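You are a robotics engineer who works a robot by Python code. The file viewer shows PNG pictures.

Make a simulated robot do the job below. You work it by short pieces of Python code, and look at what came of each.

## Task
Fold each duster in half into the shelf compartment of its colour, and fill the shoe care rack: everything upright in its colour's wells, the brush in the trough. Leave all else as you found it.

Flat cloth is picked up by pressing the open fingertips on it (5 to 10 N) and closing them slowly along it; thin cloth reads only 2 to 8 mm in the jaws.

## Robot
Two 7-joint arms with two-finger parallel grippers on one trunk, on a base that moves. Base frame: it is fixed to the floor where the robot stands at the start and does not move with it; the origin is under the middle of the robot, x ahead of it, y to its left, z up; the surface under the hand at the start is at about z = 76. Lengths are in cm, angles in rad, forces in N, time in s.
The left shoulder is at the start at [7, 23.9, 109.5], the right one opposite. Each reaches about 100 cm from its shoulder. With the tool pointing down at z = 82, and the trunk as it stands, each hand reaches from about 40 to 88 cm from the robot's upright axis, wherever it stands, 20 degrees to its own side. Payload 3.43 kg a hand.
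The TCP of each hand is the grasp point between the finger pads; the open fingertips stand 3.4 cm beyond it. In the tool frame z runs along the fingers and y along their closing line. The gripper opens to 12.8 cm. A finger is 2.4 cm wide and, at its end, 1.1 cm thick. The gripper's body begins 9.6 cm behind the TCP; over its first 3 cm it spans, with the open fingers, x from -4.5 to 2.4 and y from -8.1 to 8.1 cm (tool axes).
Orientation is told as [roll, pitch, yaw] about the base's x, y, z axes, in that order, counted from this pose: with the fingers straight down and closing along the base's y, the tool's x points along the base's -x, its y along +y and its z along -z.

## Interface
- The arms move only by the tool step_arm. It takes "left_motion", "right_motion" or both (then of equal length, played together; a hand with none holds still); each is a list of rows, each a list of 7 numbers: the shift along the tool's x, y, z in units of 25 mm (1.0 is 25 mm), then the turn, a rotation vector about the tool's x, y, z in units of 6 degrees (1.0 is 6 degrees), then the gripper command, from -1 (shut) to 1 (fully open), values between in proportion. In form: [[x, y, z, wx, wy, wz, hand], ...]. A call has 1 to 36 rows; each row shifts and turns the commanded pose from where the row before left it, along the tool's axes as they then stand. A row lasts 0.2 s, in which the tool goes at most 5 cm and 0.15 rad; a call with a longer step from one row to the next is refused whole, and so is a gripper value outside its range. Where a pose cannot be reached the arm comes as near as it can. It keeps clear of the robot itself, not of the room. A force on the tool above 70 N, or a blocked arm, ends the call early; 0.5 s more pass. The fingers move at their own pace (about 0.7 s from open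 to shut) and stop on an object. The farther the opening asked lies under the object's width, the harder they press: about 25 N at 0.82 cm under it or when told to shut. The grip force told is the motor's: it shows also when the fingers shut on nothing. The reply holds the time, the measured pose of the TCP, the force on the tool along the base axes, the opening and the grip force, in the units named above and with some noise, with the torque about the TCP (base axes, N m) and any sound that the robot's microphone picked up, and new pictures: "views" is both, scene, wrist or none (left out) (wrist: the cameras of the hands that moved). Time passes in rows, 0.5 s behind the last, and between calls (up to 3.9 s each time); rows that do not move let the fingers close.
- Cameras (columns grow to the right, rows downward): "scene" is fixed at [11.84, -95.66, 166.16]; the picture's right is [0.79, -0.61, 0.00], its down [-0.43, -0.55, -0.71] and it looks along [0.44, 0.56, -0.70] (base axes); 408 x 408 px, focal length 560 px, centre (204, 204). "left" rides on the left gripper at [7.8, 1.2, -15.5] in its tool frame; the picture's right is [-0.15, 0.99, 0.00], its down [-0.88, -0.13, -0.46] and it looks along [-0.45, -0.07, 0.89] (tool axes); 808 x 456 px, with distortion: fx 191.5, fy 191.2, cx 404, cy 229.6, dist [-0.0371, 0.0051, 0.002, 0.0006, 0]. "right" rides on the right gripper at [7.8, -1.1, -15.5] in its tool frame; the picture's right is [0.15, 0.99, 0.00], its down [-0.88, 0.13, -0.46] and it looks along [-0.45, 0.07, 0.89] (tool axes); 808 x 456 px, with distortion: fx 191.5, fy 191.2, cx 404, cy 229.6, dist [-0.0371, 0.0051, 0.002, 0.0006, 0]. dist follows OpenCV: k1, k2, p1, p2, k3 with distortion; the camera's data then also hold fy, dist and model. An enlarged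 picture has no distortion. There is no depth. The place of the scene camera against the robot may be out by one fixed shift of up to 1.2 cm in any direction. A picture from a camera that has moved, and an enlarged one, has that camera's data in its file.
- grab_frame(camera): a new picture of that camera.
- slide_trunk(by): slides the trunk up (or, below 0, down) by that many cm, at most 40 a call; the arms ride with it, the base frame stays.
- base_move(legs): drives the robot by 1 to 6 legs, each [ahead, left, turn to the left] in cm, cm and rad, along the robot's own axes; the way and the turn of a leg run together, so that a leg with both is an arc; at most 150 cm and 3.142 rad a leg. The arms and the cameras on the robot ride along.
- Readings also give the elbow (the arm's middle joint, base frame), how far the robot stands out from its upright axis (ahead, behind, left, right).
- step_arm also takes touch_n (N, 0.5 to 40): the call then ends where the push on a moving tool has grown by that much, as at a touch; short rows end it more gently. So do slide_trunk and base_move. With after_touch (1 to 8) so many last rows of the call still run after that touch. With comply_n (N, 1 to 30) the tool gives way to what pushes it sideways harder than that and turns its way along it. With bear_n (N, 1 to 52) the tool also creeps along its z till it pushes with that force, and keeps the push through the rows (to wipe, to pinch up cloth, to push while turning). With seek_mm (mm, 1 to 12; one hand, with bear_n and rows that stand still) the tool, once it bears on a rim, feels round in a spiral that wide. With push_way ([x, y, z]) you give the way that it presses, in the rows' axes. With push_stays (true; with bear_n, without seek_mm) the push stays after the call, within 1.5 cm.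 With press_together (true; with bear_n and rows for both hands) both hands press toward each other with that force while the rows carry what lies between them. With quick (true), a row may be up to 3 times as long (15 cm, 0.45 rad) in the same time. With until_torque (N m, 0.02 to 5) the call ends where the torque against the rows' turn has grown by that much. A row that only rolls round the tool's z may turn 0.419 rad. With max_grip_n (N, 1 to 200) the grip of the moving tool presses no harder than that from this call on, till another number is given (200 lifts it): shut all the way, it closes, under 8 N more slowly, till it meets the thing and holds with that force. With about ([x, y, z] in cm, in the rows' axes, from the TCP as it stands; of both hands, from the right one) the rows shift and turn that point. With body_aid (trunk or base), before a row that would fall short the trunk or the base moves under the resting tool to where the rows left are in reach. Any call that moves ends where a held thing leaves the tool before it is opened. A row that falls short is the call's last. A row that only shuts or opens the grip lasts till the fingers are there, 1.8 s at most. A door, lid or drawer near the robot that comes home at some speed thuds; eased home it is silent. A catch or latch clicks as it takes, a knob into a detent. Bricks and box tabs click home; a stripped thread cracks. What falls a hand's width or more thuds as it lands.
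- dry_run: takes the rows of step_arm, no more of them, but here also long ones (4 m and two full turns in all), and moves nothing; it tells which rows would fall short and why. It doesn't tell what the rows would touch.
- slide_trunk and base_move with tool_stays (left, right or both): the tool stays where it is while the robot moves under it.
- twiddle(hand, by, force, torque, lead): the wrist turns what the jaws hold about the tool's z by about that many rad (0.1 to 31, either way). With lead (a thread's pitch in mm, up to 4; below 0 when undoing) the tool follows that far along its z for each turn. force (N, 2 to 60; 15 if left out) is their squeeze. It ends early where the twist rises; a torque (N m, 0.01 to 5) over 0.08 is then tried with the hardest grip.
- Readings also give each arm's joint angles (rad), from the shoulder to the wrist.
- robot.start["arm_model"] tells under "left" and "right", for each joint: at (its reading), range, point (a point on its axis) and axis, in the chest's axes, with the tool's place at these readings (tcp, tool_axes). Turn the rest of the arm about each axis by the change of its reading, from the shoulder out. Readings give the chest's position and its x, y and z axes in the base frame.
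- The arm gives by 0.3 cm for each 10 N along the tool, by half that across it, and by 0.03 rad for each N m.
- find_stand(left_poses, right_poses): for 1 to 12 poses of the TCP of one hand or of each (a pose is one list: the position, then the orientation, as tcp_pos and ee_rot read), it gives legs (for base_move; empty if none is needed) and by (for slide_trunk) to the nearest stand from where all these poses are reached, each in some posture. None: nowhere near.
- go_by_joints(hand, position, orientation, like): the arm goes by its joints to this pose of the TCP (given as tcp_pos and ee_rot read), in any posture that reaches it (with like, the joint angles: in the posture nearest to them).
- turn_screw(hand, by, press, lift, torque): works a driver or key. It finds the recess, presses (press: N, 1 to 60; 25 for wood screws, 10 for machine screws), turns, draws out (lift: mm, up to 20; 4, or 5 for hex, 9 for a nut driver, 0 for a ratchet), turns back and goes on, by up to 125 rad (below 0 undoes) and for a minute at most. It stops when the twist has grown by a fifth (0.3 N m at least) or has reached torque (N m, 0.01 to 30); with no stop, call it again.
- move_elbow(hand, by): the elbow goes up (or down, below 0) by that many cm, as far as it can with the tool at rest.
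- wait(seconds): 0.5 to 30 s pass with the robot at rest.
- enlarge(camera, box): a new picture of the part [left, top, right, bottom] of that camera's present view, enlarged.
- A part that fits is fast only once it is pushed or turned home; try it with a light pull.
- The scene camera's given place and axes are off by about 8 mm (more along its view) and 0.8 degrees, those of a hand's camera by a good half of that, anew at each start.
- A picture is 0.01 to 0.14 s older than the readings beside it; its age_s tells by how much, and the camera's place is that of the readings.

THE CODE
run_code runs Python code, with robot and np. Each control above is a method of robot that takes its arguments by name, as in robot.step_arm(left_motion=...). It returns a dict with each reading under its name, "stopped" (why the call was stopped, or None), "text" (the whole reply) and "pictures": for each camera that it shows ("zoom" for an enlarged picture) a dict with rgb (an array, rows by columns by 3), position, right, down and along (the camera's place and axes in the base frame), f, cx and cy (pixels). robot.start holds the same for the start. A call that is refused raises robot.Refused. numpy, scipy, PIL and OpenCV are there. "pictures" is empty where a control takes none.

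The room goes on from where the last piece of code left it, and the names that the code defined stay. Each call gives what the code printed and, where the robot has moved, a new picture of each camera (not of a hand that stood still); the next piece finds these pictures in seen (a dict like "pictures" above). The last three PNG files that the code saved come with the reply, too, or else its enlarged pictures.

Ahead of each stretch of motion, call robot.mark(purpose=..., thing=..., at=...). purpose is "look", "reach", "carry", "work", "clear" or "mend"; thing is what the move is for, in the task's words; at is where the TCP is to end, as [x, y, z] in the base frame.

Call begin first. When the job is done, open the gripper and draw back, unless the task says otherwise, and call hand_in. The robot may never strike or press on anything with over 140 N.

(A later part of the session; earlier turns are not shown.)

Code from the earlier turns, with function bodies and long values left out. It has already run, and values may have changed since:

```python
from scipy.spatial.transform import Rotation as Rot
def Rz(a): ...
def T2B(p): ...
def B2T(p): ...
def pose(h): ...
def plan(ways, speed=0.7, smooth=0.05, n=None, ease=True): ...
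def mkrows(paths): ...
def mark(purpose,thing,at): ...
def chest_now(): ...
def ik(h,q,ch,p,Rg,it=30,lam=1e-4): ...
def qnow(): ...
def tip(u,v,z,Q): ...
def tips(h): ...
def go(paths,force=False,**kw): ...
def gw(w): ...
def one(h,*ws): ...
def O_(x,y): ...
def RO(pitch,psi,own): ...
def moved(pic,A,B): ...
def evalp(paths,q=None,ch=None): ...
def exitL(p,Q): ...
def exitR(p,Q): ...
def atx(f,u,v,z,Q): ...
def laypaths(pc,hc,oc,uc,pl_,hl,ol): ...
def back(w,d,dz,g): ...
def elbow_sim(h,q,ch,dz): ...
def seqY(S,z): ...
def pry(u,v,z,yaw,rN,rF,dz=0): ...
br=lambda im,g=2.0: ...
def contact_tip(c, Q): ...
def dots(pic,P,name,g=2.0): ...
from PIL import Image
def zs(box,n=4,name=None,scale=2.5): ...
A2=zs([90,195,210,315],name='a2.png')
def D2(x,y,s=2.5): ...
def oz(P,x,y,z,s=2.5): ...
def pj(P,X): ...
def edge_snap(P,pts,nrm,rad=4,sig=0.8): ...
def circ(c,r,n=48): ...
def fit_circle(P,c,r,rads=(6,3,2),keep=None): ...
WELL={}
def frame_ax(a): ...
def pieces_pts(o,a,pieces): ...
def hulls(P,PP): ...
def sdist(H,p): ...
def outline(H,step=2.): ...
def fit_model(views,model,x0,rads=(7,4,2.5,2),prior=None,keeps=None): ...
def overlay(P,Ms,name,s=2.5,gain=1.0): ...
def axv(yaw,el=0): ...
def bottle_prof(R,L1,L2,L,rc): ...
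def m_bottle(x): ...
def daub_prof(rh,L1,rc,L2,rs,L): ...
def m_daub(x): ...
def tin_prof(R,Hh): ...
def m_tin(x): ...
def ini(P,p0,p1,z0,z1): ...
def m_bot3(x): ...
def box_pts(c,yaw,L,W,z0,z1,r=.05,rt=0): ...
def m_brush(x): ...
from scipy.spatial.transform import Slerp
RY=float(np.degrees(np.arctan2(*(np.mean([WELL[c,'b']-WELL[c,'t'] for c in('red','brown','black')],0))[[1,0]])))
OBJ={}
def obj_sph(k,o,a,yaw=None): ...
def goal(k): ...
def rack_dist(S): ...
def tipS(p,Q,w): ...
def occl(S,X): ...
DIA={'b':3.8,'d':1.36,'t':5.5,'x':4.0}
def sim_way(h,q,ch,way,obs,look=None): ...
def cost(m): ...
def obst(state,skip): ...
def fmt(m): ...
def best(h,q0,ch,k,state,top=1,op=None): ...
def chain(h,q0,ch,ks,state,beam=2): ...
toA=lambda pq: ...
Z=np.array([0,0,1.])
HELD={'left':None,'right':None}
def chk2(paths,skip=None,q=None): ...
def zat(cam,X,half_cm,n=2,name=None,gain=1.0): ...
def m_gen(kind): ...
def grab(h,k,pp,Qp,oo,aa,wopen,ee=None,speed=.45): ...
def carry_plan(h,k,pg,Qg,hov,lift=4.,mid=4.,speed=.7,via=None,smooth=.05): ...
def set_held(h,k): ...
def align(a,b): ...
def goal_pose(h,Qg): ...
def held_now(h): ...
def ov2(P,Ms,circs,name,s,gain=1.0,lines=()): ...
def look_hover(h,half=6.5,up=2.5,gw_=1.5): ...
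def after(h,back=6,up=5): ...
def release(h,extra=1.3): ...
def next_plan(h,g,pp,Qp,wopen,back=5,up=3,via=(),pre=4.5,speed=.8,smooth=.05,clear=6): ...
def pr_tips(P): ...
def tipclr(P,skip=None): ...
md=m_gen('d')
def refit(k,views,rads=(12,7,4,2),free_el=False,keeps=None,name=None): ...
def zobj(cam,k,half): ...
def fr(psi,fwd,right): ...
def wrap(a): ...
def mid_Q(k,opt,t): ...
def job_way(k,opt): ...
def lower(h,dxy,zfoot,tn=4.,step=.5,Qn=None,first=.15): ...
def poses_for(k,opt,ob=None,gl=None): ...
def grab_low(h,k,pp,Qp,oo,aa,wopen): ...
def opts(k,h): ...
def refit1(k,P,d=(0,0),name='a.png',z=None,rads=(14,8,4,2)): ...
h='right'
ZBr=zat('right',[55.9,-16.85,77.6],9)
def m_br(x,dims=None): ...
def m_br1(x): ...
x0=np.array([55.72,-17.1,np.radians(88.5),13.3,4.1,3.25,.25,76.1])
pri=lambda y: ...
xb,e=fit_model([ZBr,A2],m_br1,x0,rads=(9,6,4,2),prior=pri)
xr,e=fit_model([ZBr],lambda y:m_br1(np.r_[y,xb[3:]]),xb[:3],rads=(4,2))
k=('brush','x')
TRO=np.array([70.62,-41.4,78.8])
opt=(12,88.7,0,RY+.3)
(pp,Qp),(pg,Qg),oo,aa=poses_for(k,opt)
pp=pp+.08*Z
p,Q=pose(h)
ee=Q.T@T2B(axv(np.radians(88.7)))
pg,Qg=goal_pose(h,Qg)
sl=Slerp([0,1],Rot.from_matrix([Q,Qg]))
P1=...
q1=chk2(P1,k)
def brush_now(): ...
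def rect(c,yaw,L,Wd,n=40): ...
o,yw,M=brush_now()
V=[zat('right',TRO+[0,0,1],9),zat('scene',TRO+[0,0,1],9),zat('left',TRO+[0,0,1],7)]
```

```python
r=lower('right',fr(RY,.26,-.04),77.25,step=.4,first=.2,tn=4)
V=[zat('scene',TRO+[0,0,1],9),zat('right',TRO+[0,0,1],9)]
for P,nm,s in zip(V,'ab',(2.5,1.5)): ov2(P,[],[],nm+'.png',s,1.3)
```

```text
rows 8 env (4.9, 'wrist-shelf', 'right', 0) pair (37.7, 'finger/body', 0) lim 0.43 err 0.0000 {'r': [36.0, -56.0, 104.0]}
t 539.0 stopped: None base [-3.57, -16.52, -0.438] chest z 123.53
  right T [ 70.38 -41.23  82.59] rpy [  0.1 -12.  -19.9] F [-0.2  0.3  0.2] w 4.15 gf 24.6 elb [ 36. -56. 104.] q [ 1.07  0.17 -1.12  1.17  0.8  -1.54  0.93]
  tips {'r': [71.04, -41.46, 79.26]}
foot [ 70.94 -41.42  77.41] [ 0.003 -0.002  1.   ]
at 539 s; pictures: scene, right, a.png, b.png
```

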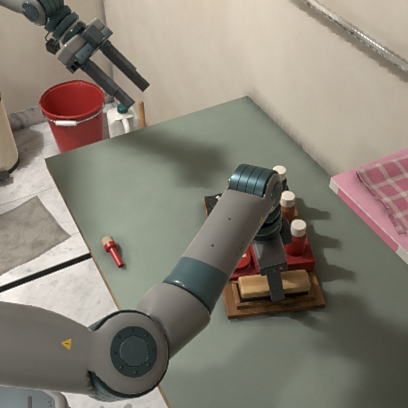

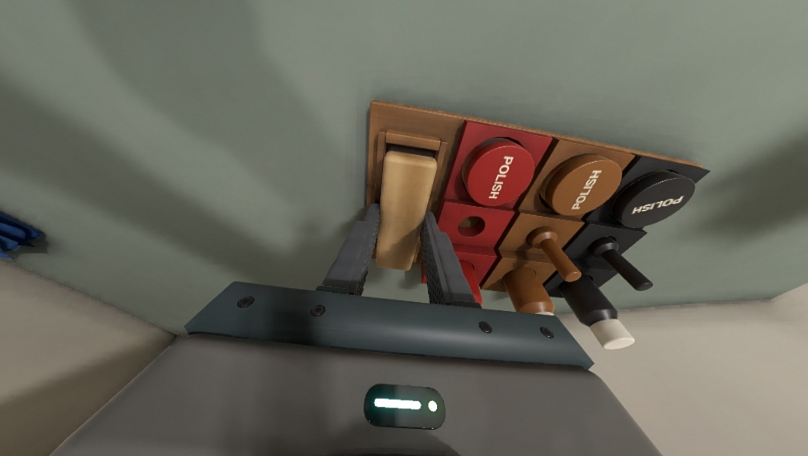

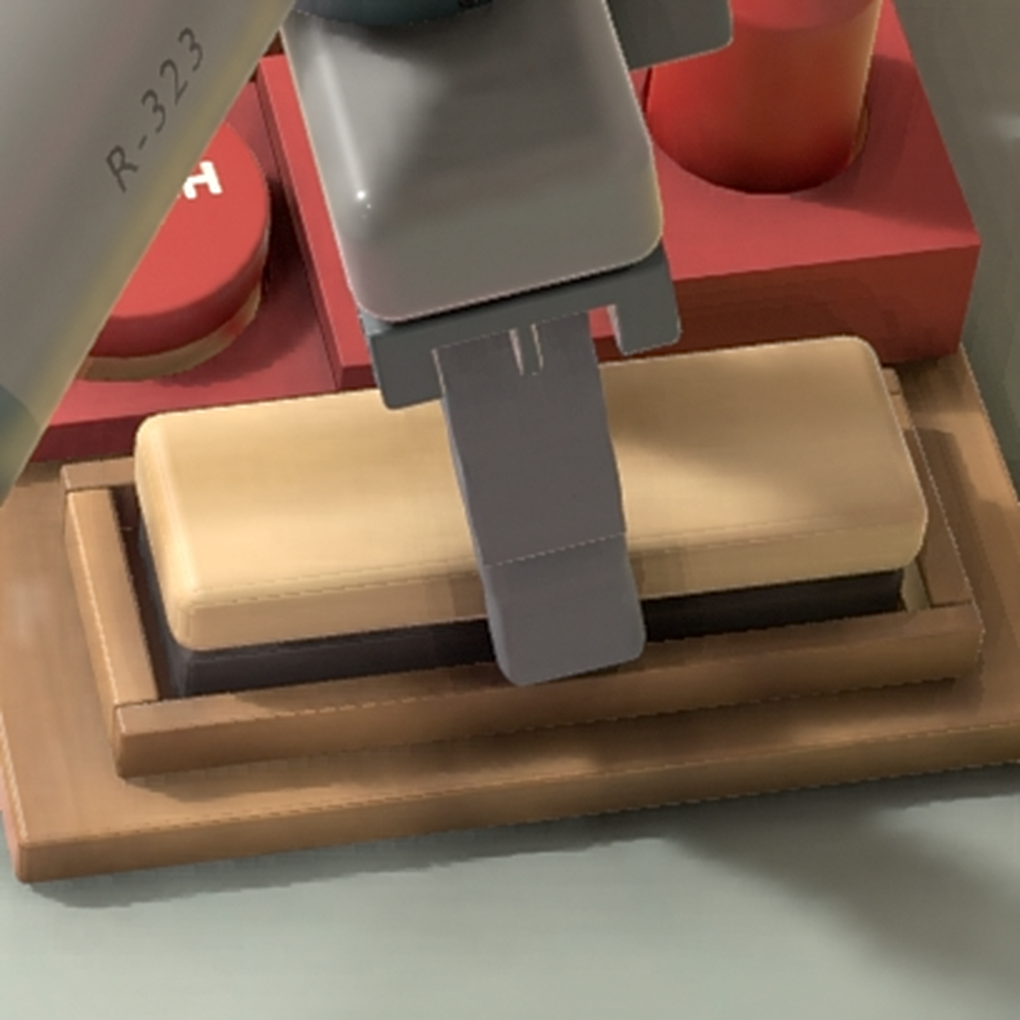

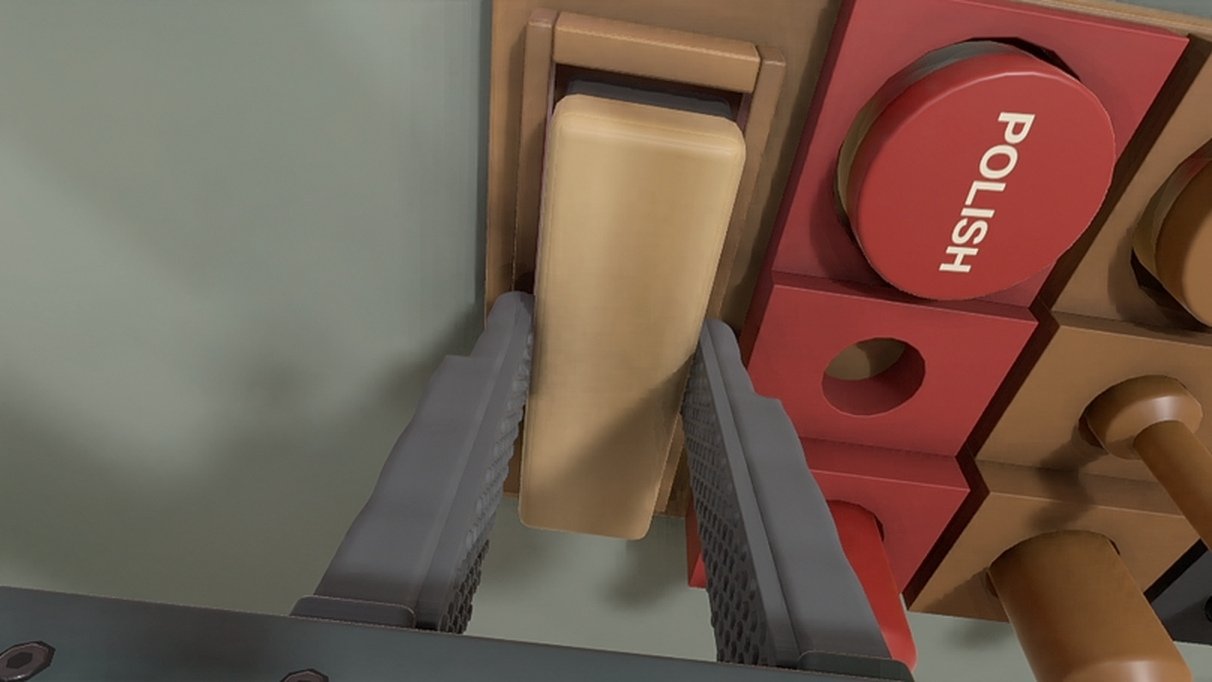

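```python
OBJ['red','d']=dict(o=np.array([47.6,-13.68,77.62]),a=axv(np.radians(-89.2),np.radians(-6.6)))
s_=dict(OBJ); s_[k]=goal(k); q0=ik(h,qnow()[h],chest_now(),pose(h)[0]+6*Z,pose(h)[1])[0]
R_=best('right',q0,chest_now(),('red','d'),s_,5,op=[(th,own,hh,dn) for th in(26,32) for own in(0,180) for hh in(-20,-8,5) for dn in(0,1,-1)])
for r in R_: print(r[0],r[1],fmt(r[3]),r[2].round(1))
k=('red','d'); opt=(30,0,-8,1)
(pp,Qp),(pg,Qg),oo,aa=poses_for(k,opt); pp=pp-.35*T2B(np.r_[OBJ[k]['a'][:2],0]); p,Q=pose(h)
mark('clear','brush',p+5*Z); g0=release(h,.8)
W=one(h,(p+4.5*Z,Q,g0),(pp+7.5*Z+T2B([2,-3,0]),Qp,gw(4.2)),(pp+3.5*Z,Qp,gw(4.2)))
P1=plan(W,speed=.85,smooth=.04); q1=chk2(P1); print(tipclr(P1)); pr_tips(P1); assert min(tipclr(P1)[2:-2])>1.5
mark('reach','red dauber',pp); go(P1)
n=refit1(k,zobj('right',k,5),z=77.62)
```

```text
3.36 (32.0, 0.0, 5.0, 1.0) lim 0.42 q4 1.46 q6 0.84 env (8.1, 'body-table') it 3.59 body 15.00 trav 3.36 occ 3.89 [ 1.1  0.5 -1.6  1.9 -0.  -1.1 -1.7]
3.4 (26.0, 0.0, -20.0, 0.0) lim 0.33 q4 1.44 q6 1.29 env (6.6, 'body-table') it 2.97 body 14.70 trav 3.40 occ 8.39 [ 1.4  0.1 -2.1  1.8  0.2 -1.7 -1. ]
3.4 (26.0, 0.0, -8.0, 0.0) lim 0.41 q4 1.44 q6 1.29 env (6.6, 'body-table') it 3.06 body 14.70 trav 3.40 occ 6.67 [ 1.4  0.2 -2.1  1.9 -0.  -1.5 -1.1]
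3.4 (26.0, 0.0, 5.0, 1.0) lim 0.41 q4 1.44 q6 0.82 env (6.6, 'body-table') it 2.99 body 14.70 trav 3.40 occ 4.88 [ 1.1  0.5 -1.7  1.9 -0.2 -1.1 -1.6]
3.4 (32.0, 0.0, -8.0, 1.0) lim 0.42 q4 1.46 q6 0.90 env (8.1, 'body-table') it 3.65 body 15.00 trav 3.40 occ 5.89 [ 1.2  0.3 -1.8  1.9  0.  -1.5 -1.4]
released ('brush', 'x') 4.95 [ 0.6 -0.1  0.1]
{'env': (4.9, 'wrist-shelf', 'right', 0), 'pair': (27.7, 'finger/body', 19), 'lim': 0.41, 'err': 0.0, 'q6': 1.29, 'dq': 0.11, 'body': 15.0} rows 20
{'right': {'hand': (4.7, 'finger', 0), 'tips': (0.8, 0)}}
[0.8, 2.1, 2.7, 2.5, 2.4, 2.3, 2.7, 3.5, 4.3, 4.6, 5.3, 6.4, 7.7, 8.9, 7.9, 7.1, 6.5, 5.2, 3.6, 3.0]
[[71, -42, 80], [71, -41, 83], [70, -40, 84], [69, -39, 84], [67, -38, 84], [66, -36, 84], [65, -35, 84], [63, -34, 84], [62, -32, 84], [61, -31, 84], [59, -30, 84], [58, -29, 84], [57, -27, 84], [55, -26, 84], [54, -25, 84], [52, -24, 84], [51, -22, 84], [49, -21, 83], [48, -19, 81], [48, -18, 80]]
rows 20 env (4.9, 'wrist-shelf', 'right', 0) pair (27.7, 'finger/body', 19) lim 0.41 err 0.0000 {'r': [30.0, -60.0, 99.0]}
t 544.4 stopped: None base [-3.57, -16.52, -0.438] chest z 123.59
  right T [ 47.66 -19.8   83.05] rpy [ -0.2 -29.7  90.8] F [-0.5 -0.9  0.7] w 4.2 gf 0.1 elb [ 30. -61.  99.] q [ 0.94  0.3  -1.31  1.83  1.22 -1.28 -0.48]
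  tips {'r': [47.65, -18.12, 80.1]}
('red', 'd') [ 47.37 -13.78] [-0.23 -0.1 ] -88.2 -89.2 0.25
at 544 s; pictures: scene, right, a.png
```

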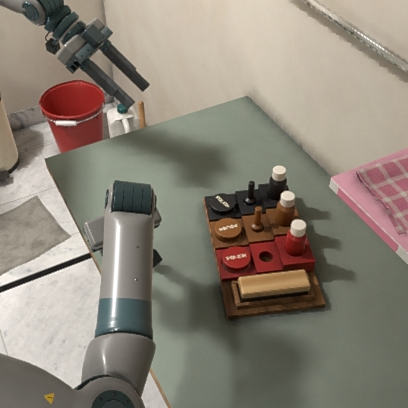

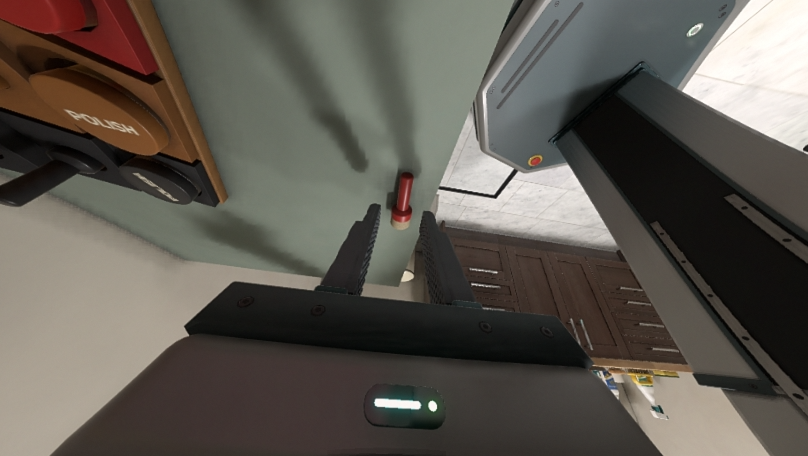

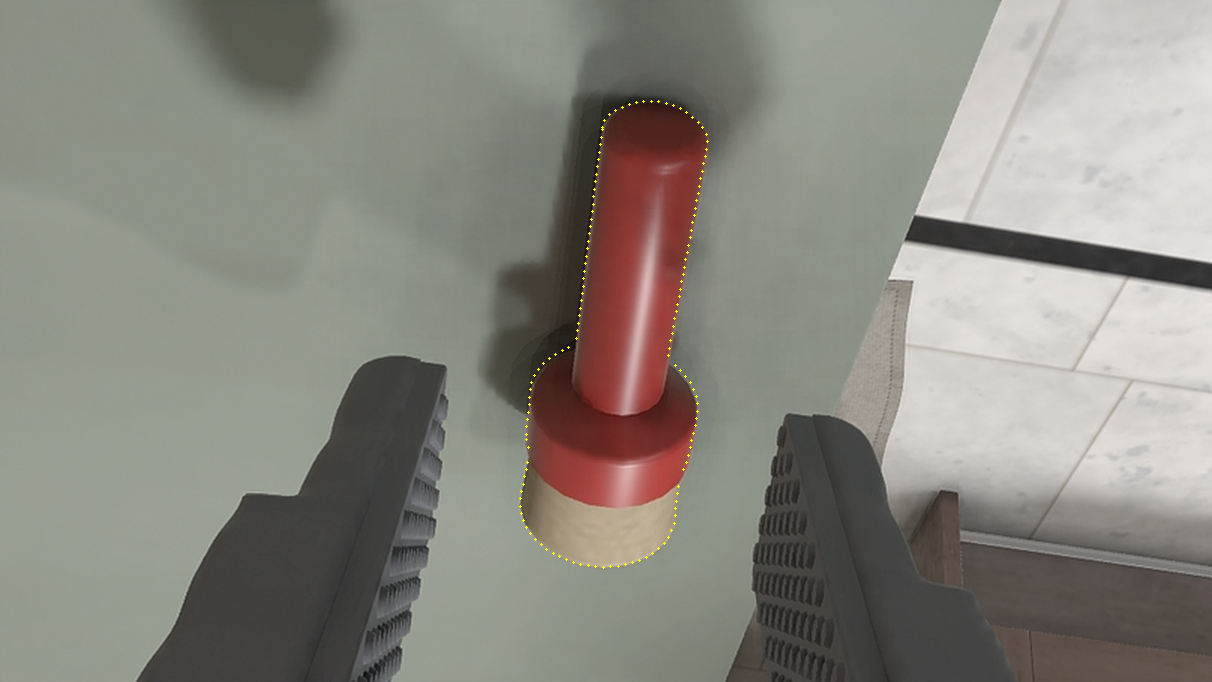

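```python
n['o'][0]+=.06; OBJ[k]=n
(pp,Qp),(pg,Qg),oo,aa=poses_for(k,opt); pp=pp-.35*T2B(np.r_[n['a'][:2],0])-.12*Z
mark('reach','red dauber',pp); grab_low(h,k,pp,Qp,oo,aa,4.2); set_held(h,k); pg,Qg=goal_pose(h,Qg)
ZG=zobj('right',k,5); ov2(ZG,[md(*held_now(h))],[],'a.png',1.5,1.4)
sl=Slerp([0,1],Rot.from_matrix([pose(h)[1],Qg]))
P1=carry_plan(h,k,pg,Qg,1.0,lift=4,mid=2.5,via=[(T2B([54,-26,88]),sl(.4).as_matrix(),-1),(T2B([63,-32.5,89.8]),sl(.78).as_matrix(),-1)],smooth=.03,speed=.88); q1=chk2(P1,k); print(q1[h].round(2)); pr_tips(P1); print(robot.dry_run(**mkrows(P1))['text'])
```

```text
rows 7 env (10.6, 'body-table', 'right', 6) pair (27.8, 'finger/body', 0) lim 0.70 err 0.0001 {'r': [29.0, -60.0, 98.0]}
t 546.2 stopped: None base [-3.57, -16.52, -0.438] chest z 123.59
  right T [ 47.64 -20.12  79.65] rpy [ -0.1 -30.   91.9] F [-0.7 -0.8  0.2] w 4.2 gf 0.1 elb [ 29. -60.  98.] q [ 0.9   0.31 -1.33  1.78  1.21 -1.24 -0.56]
  tips {'r': [47.58, -18.43, 76.7]}
t 546.8 stopped: None base [-3.57, -16.52, -0.438] chest z 123.59
  right T [ 47.61 -20.11  79.65] rpy [  0.1 -30.   91.9] F [ 0.  -0.1  0. ] w 1.28 gf 24.9 elb [ 29. -60.  98.] q [ 0.9   0.31 -1.33  1.78  1.21 -1.24 -0.56]
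[ 47.54 -18.41  76.7 ]
{'env': (9.9, 'body-table', 'right', 19), 'pair': (25.1, 'finger/body', 8), 'lim': 0.49, 'err': 0.0, 'q6': 1.25, 'dq': 0.11, 'body': 15.0} rows 20
{'right': {'hand': (5.7, 'finger', 19), 'tips': (1.5, 0), 'hl': [1.2, 3.5, 4.3, 4.5, 4.7, 5.0, 5.3, 5.6, 5.8, 5.8, 5.9, 6.0, 4.7, 3.3, 2.4, 2.1, 2.0, 2.7, 1.6, 0.7]}}
[ 1.34  0.2  -2.05  1.63  0.01 -1.26 -1.15]
[[48, -18, 78], [48, -19, 80], [49, -20, 81], [50, -21, 82], [51, -22, 82], [52, -23, 83], [53, -24, 84], [55, -25, 84], [56, -26, 85], [58, -28, 85], [59, -29, 86], [61, -30, 86], [62, -31, 87], [64, -32, 87], [66, -33, 87], [68, -33, 87], [70, -34, 87], [73, -34, 87], [74, -34, 86], [74, -34, 85]]
every row is in reach
at 547 s; pictures: scene, right, a.png
```

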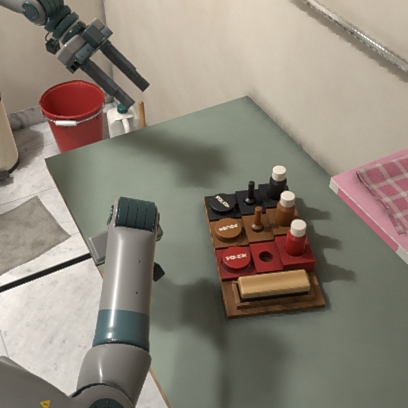

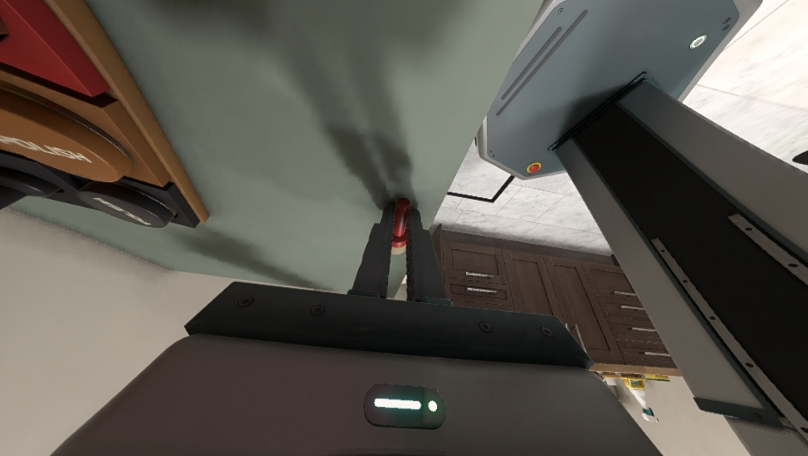

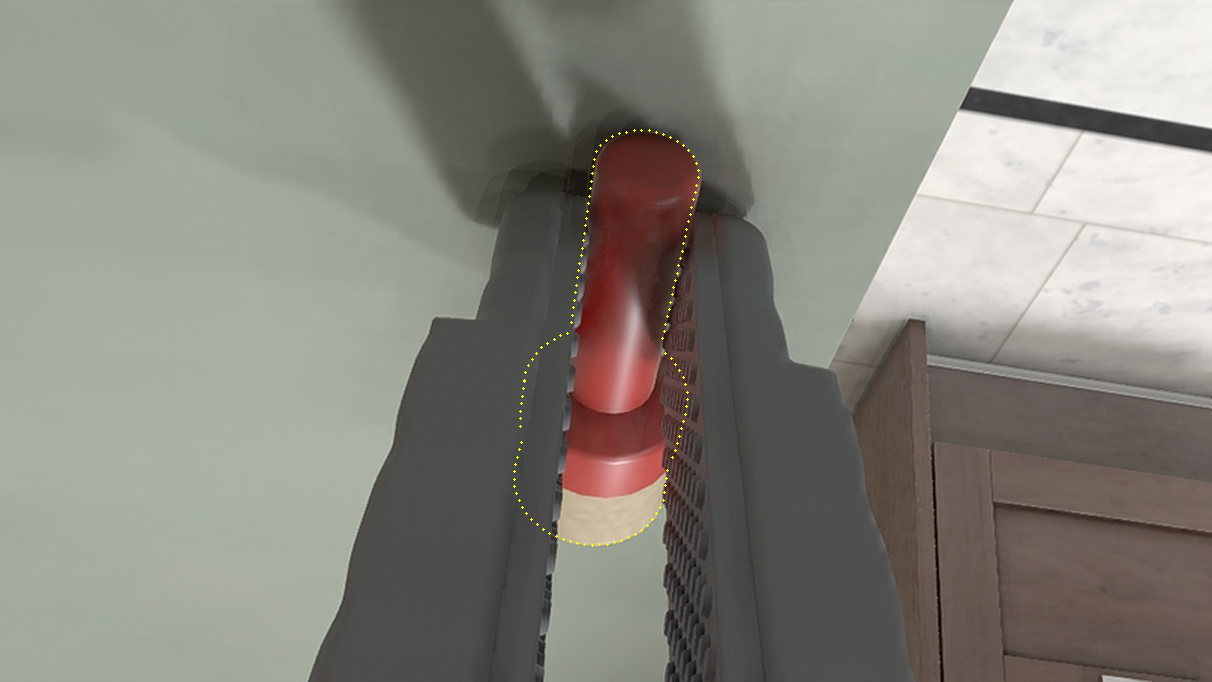

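```python
mark('carry','red dauber',pg); go(P1); V=look_hover('right',up=2,gw_=1.4)
P=zat('left',WELL[k][:3]+[0,0,2],4); ov2(P,[md(*held_now(h))],[(WELL[k][:3],WELL[k][3])],'c.png',1.5,1.4)
```

```text
rows 20 env (9.9, 'body-table', 'right', 19) pair (25.1, 'finger/body', 8) lim 0.49 err 0.0000 {'r': [38.0, -58.0, 112.0]}
t 551.3 stopped: None base [-3.57, -16.52, -0.438] chest z 123.47
  right T [ 70.62 -34.25  86.2 ] rpy [-1.000e-01  6.660e+01  1.716e+02] F [-0.2 -0.5 -1.3] w 1.28 gf 25.5 elb [ 38. -58. 112.] q [ 1.34  0.2  -2.05  1.64  0.02 -1.28 -1.15]
  tips {'r': [73.71, -34.7, 84.85]}
model foot [ 73.34 -34.64  80.14] axis [-0. -0.  1.] well [ 73.45 -34.28  79.32   1.43]
at 551 s; pictures: scene, right, a.png, b.png, c.png
```

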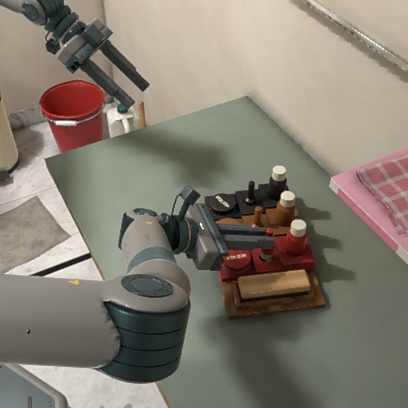

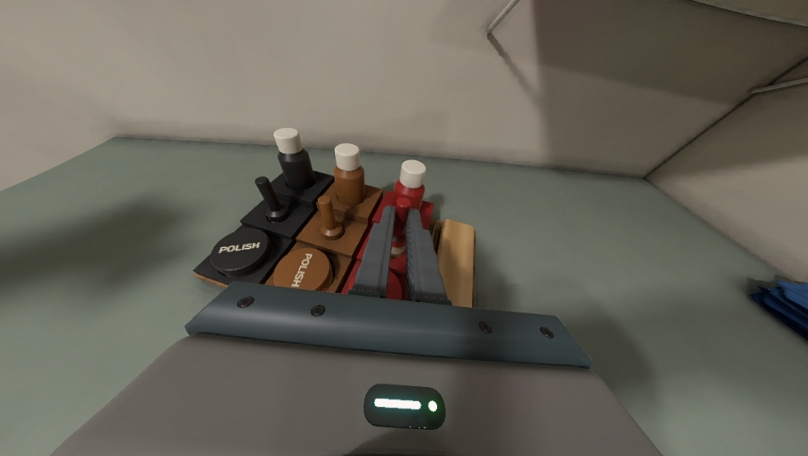

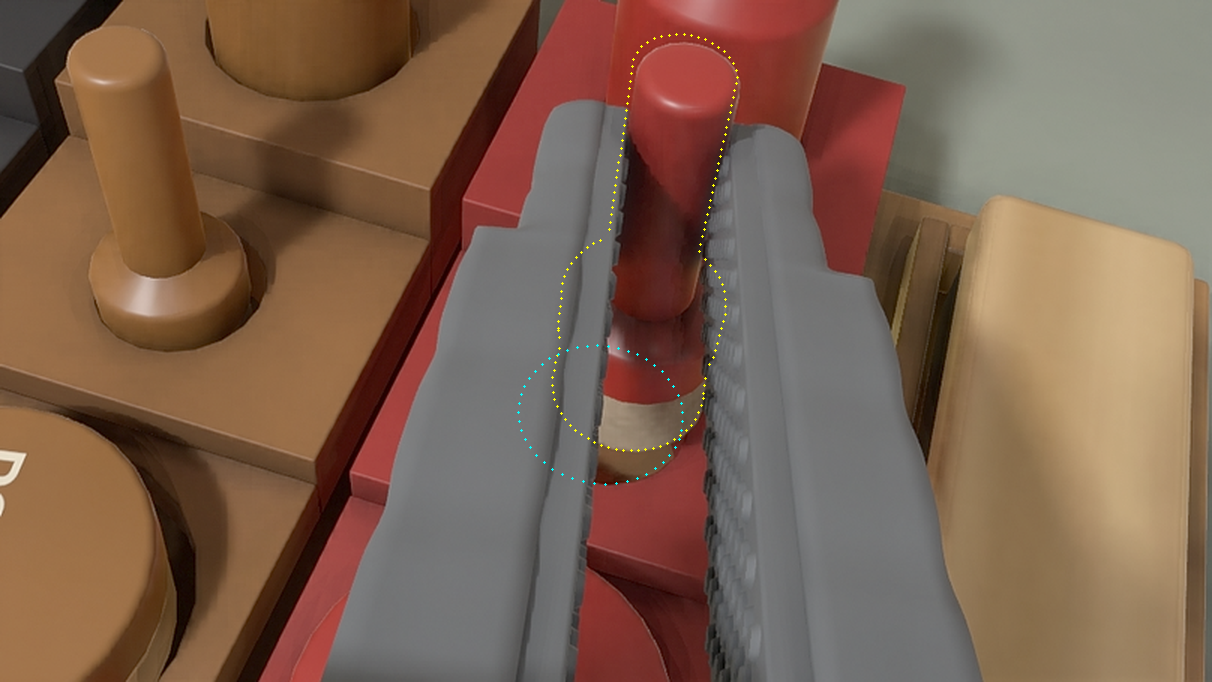

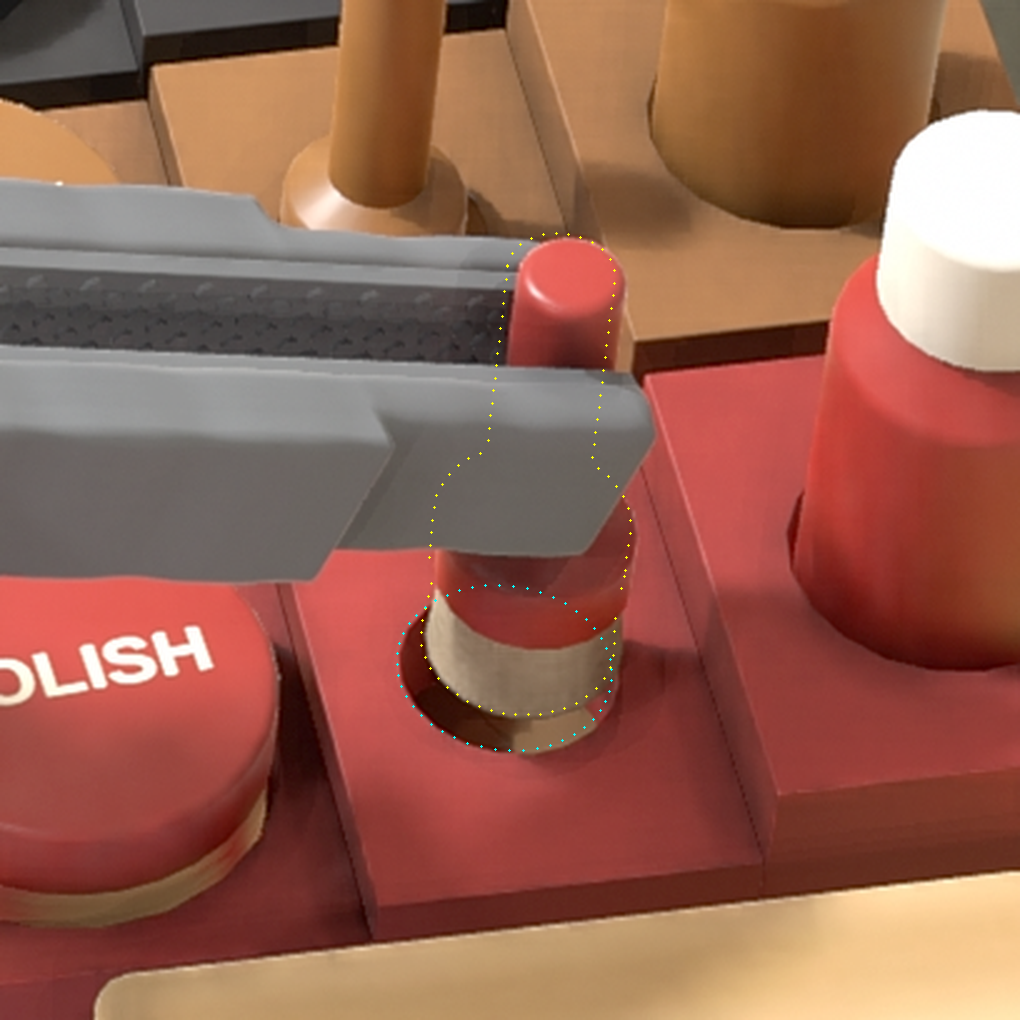

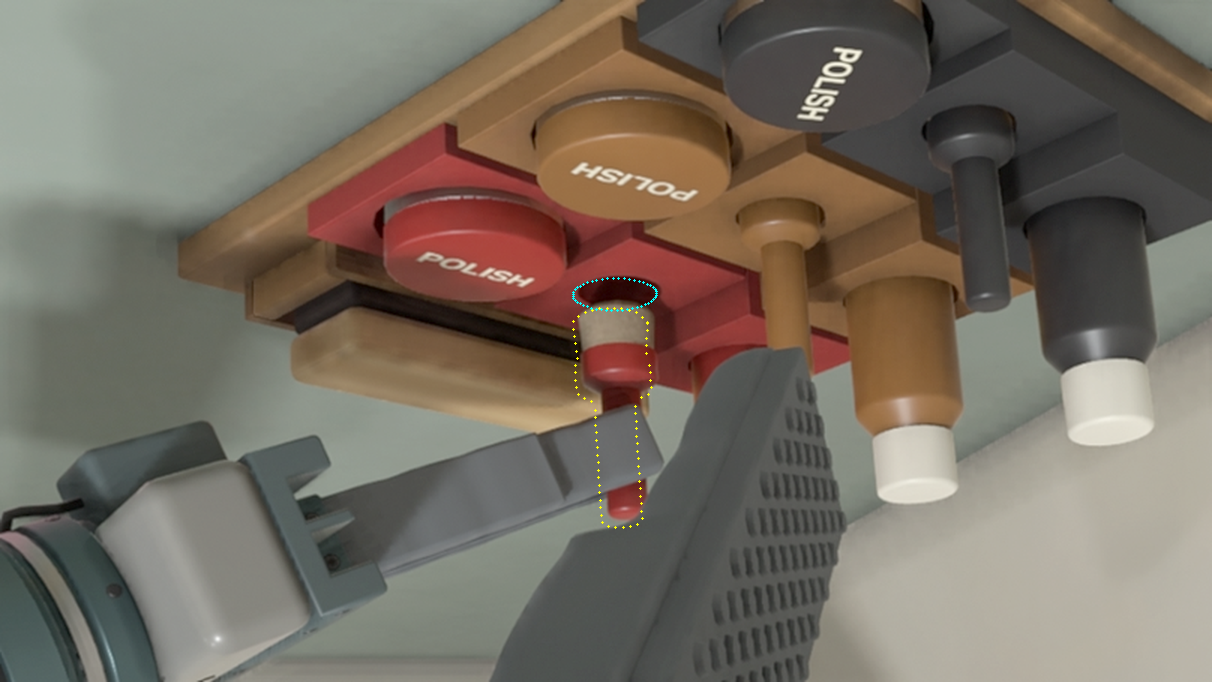

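```python
r=lower('right',[0,.35],77.6,step=.4,first=.02,tn=3)
```

```text
rows 8 env (7.3, 'body-table', 'right', 7) pair (29.1, 'finger/body', 0) lim 0.50 err 0.0000 {'r': [38.0, -57.0, 111.0]}
t 553.4 stopped: None base [-3.57, -16.52, -0.438] chest z 123.47
  right T [ 70.86 -33.75  83.81] rpy [ -0.2  66.7 171.3] F [-0.7  0.2  1.4] w 1.28 gf 25.3 elb [ 38. -58. 111.] q [ 1.3   0.18 -2.06  1.59 -0.02 -1.26 -1.13]
  tips {'r': [73.95, -34.21, 82.46]}
foot [ 73.58 -34.14  77.75] [-0.001 -0.001  1.   ]
at 553 s; pictures: scene, right
```

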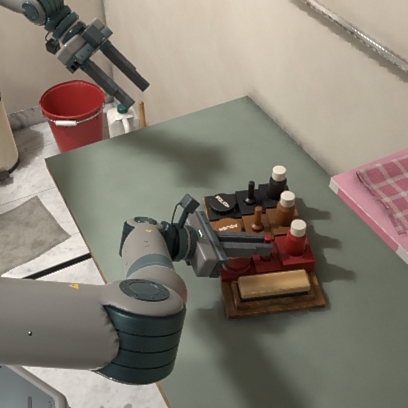

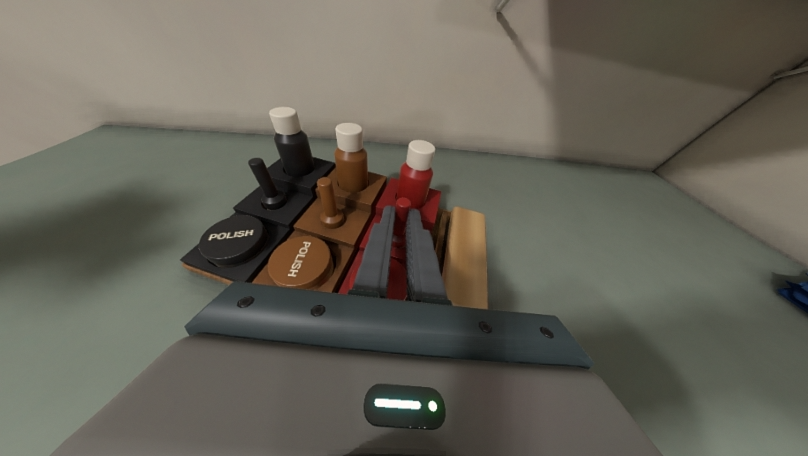

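```python
p,Q=pose(h); Qe=RO(66,-20,180); rend=tip(59,-44,107,Qe)
mark('clear','red dauber',rend[0]); g0=release(h,1.6)
W=one(h,(p-5*Q[:,2]+2*Z,Q,g0),(*tip(63,-37,95,RO(66,-14,180)),gw(5)),(*rend,gw(6)))
P1=plan(W,speed=.75,smooth=.05); q1=chk2(P1); print(tipclr(P1)); go(P1)
F1=zs([190,155,350,325][:2]+[360,325],name='a.png')
P=zat('left',WELL['brown','d'][:3],11); Image.fromarray(np.clip(255*(P['rgb'][::-1,::-1]/255.)**(1/1.3),0,255).astype(np.uint8)).resize((1212,684),Image.LANCZOS).save('b.png')
P=zat('right',[85,-80,112],20); Image.fromarray(np.clip(255*(P['rgb']/255.)**(1/1.2),0,255).astype(np.uint8)).resize((1212,684),Image.LANCZOS).save('c.png')
```

```text
released ('red', 'd') 2.97 [-0.5  0.2  0.1]
{'env': (8.1, 'body-table', 'right', 0), 'pair': (28.1, 'finger/body', 2), 'lim': 0.17, 'err': 0.0, 'q6': 1.28, 'dq': 0.12, 'body': 17.0} rows 11
{'right': {'hand': (3.9, 'finger', 0), 'tips': (0.7, 0)}}
[0.7, 2.1, 4.8, 7.4, 10.3, 13.3, 16.1, 19.0, 22.1, 24.5, 25.5]
rows 11 env (8.1, 'body-table', 'right', 0) pair (28.1, 'finger/body', 2) lim 0.17 err 0.0001 {'r': [34.0, -68.0, 125.0]}
t 556.7 stopped: None base [-3.57, -16.52, -0.438] chest z 123.44
  right T [ 55.86 -43.14 108.25] rpy [  0.   65.8 160.5] F [ 0.  -0.1 -0.2] w 5.95 gf 0.0 elb [ 34. -69. 126.] q [ 1.64  0.48 -1.84  2.36  0.38 -1.82 -1.21]
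  tips {'r': [58.78, -44.17, 106.85]}
at 557 s; pictures: scene, right, a.png, b.png, c.png
```

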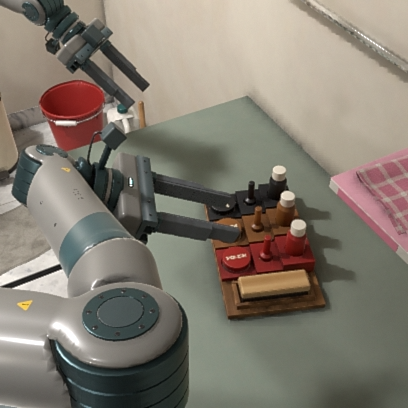

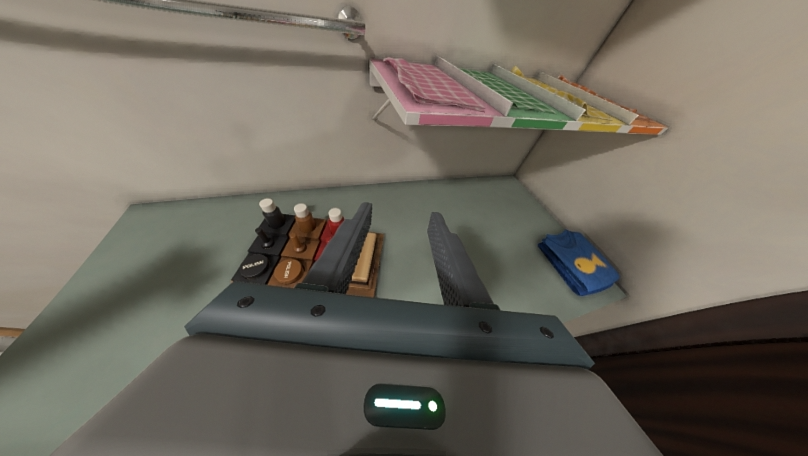

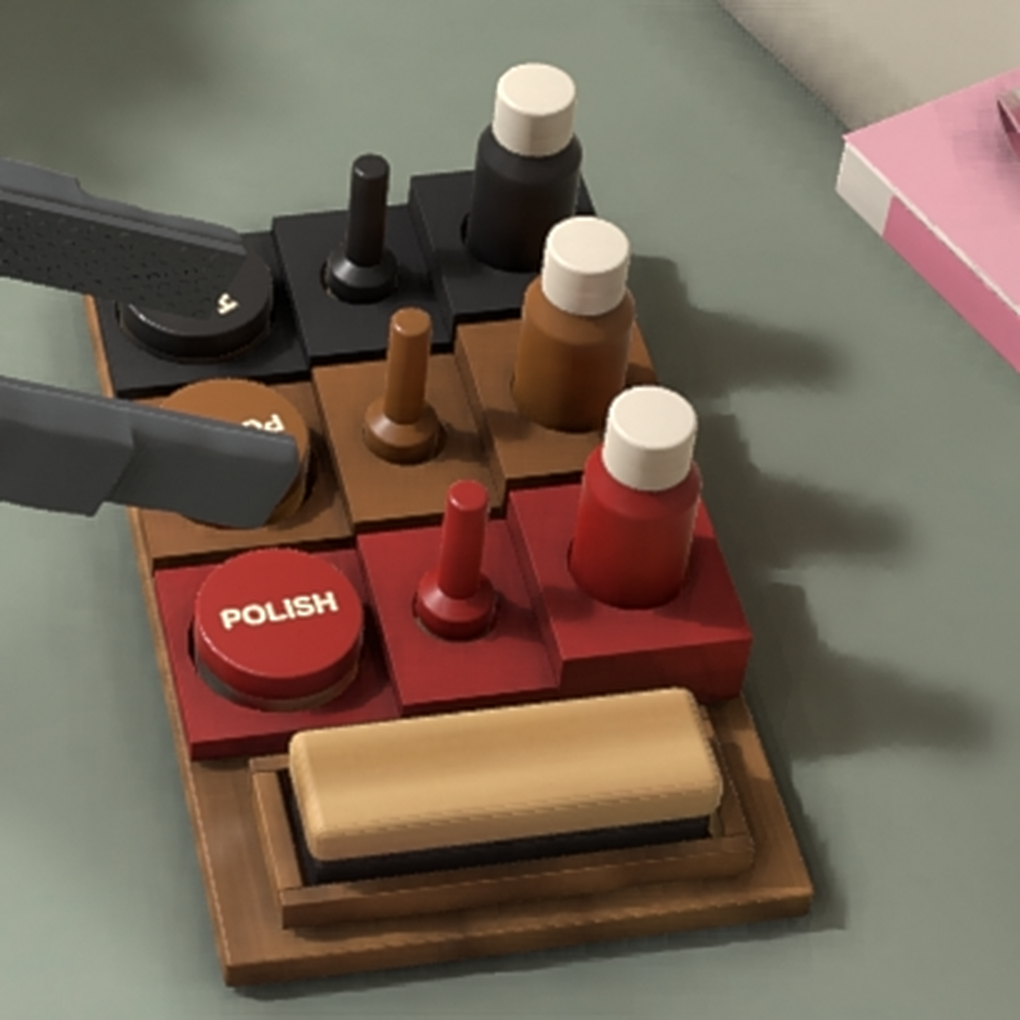

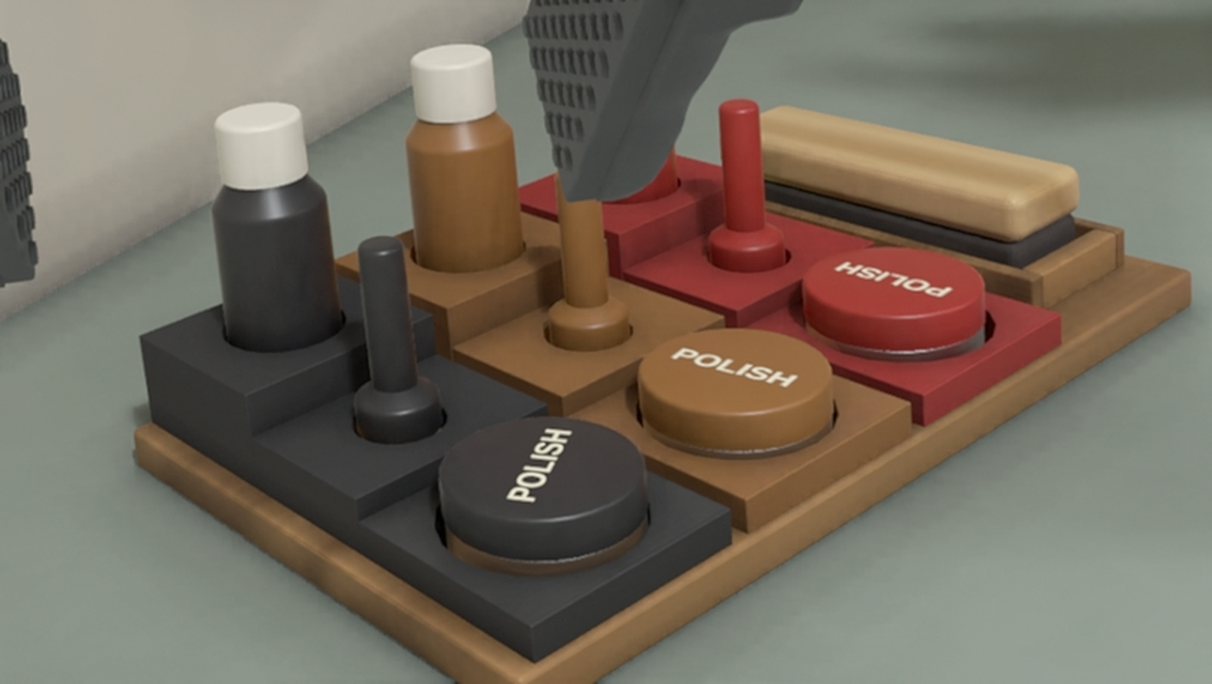

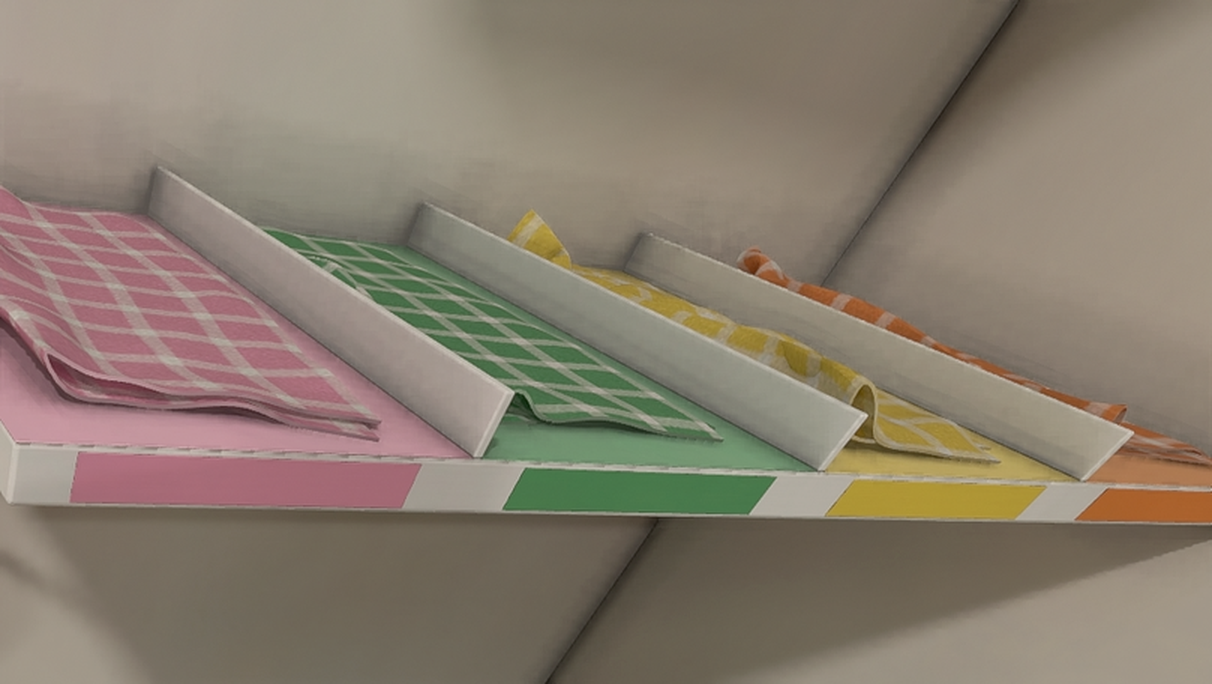

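Request:
hand_in()

```text
Handed in.
```

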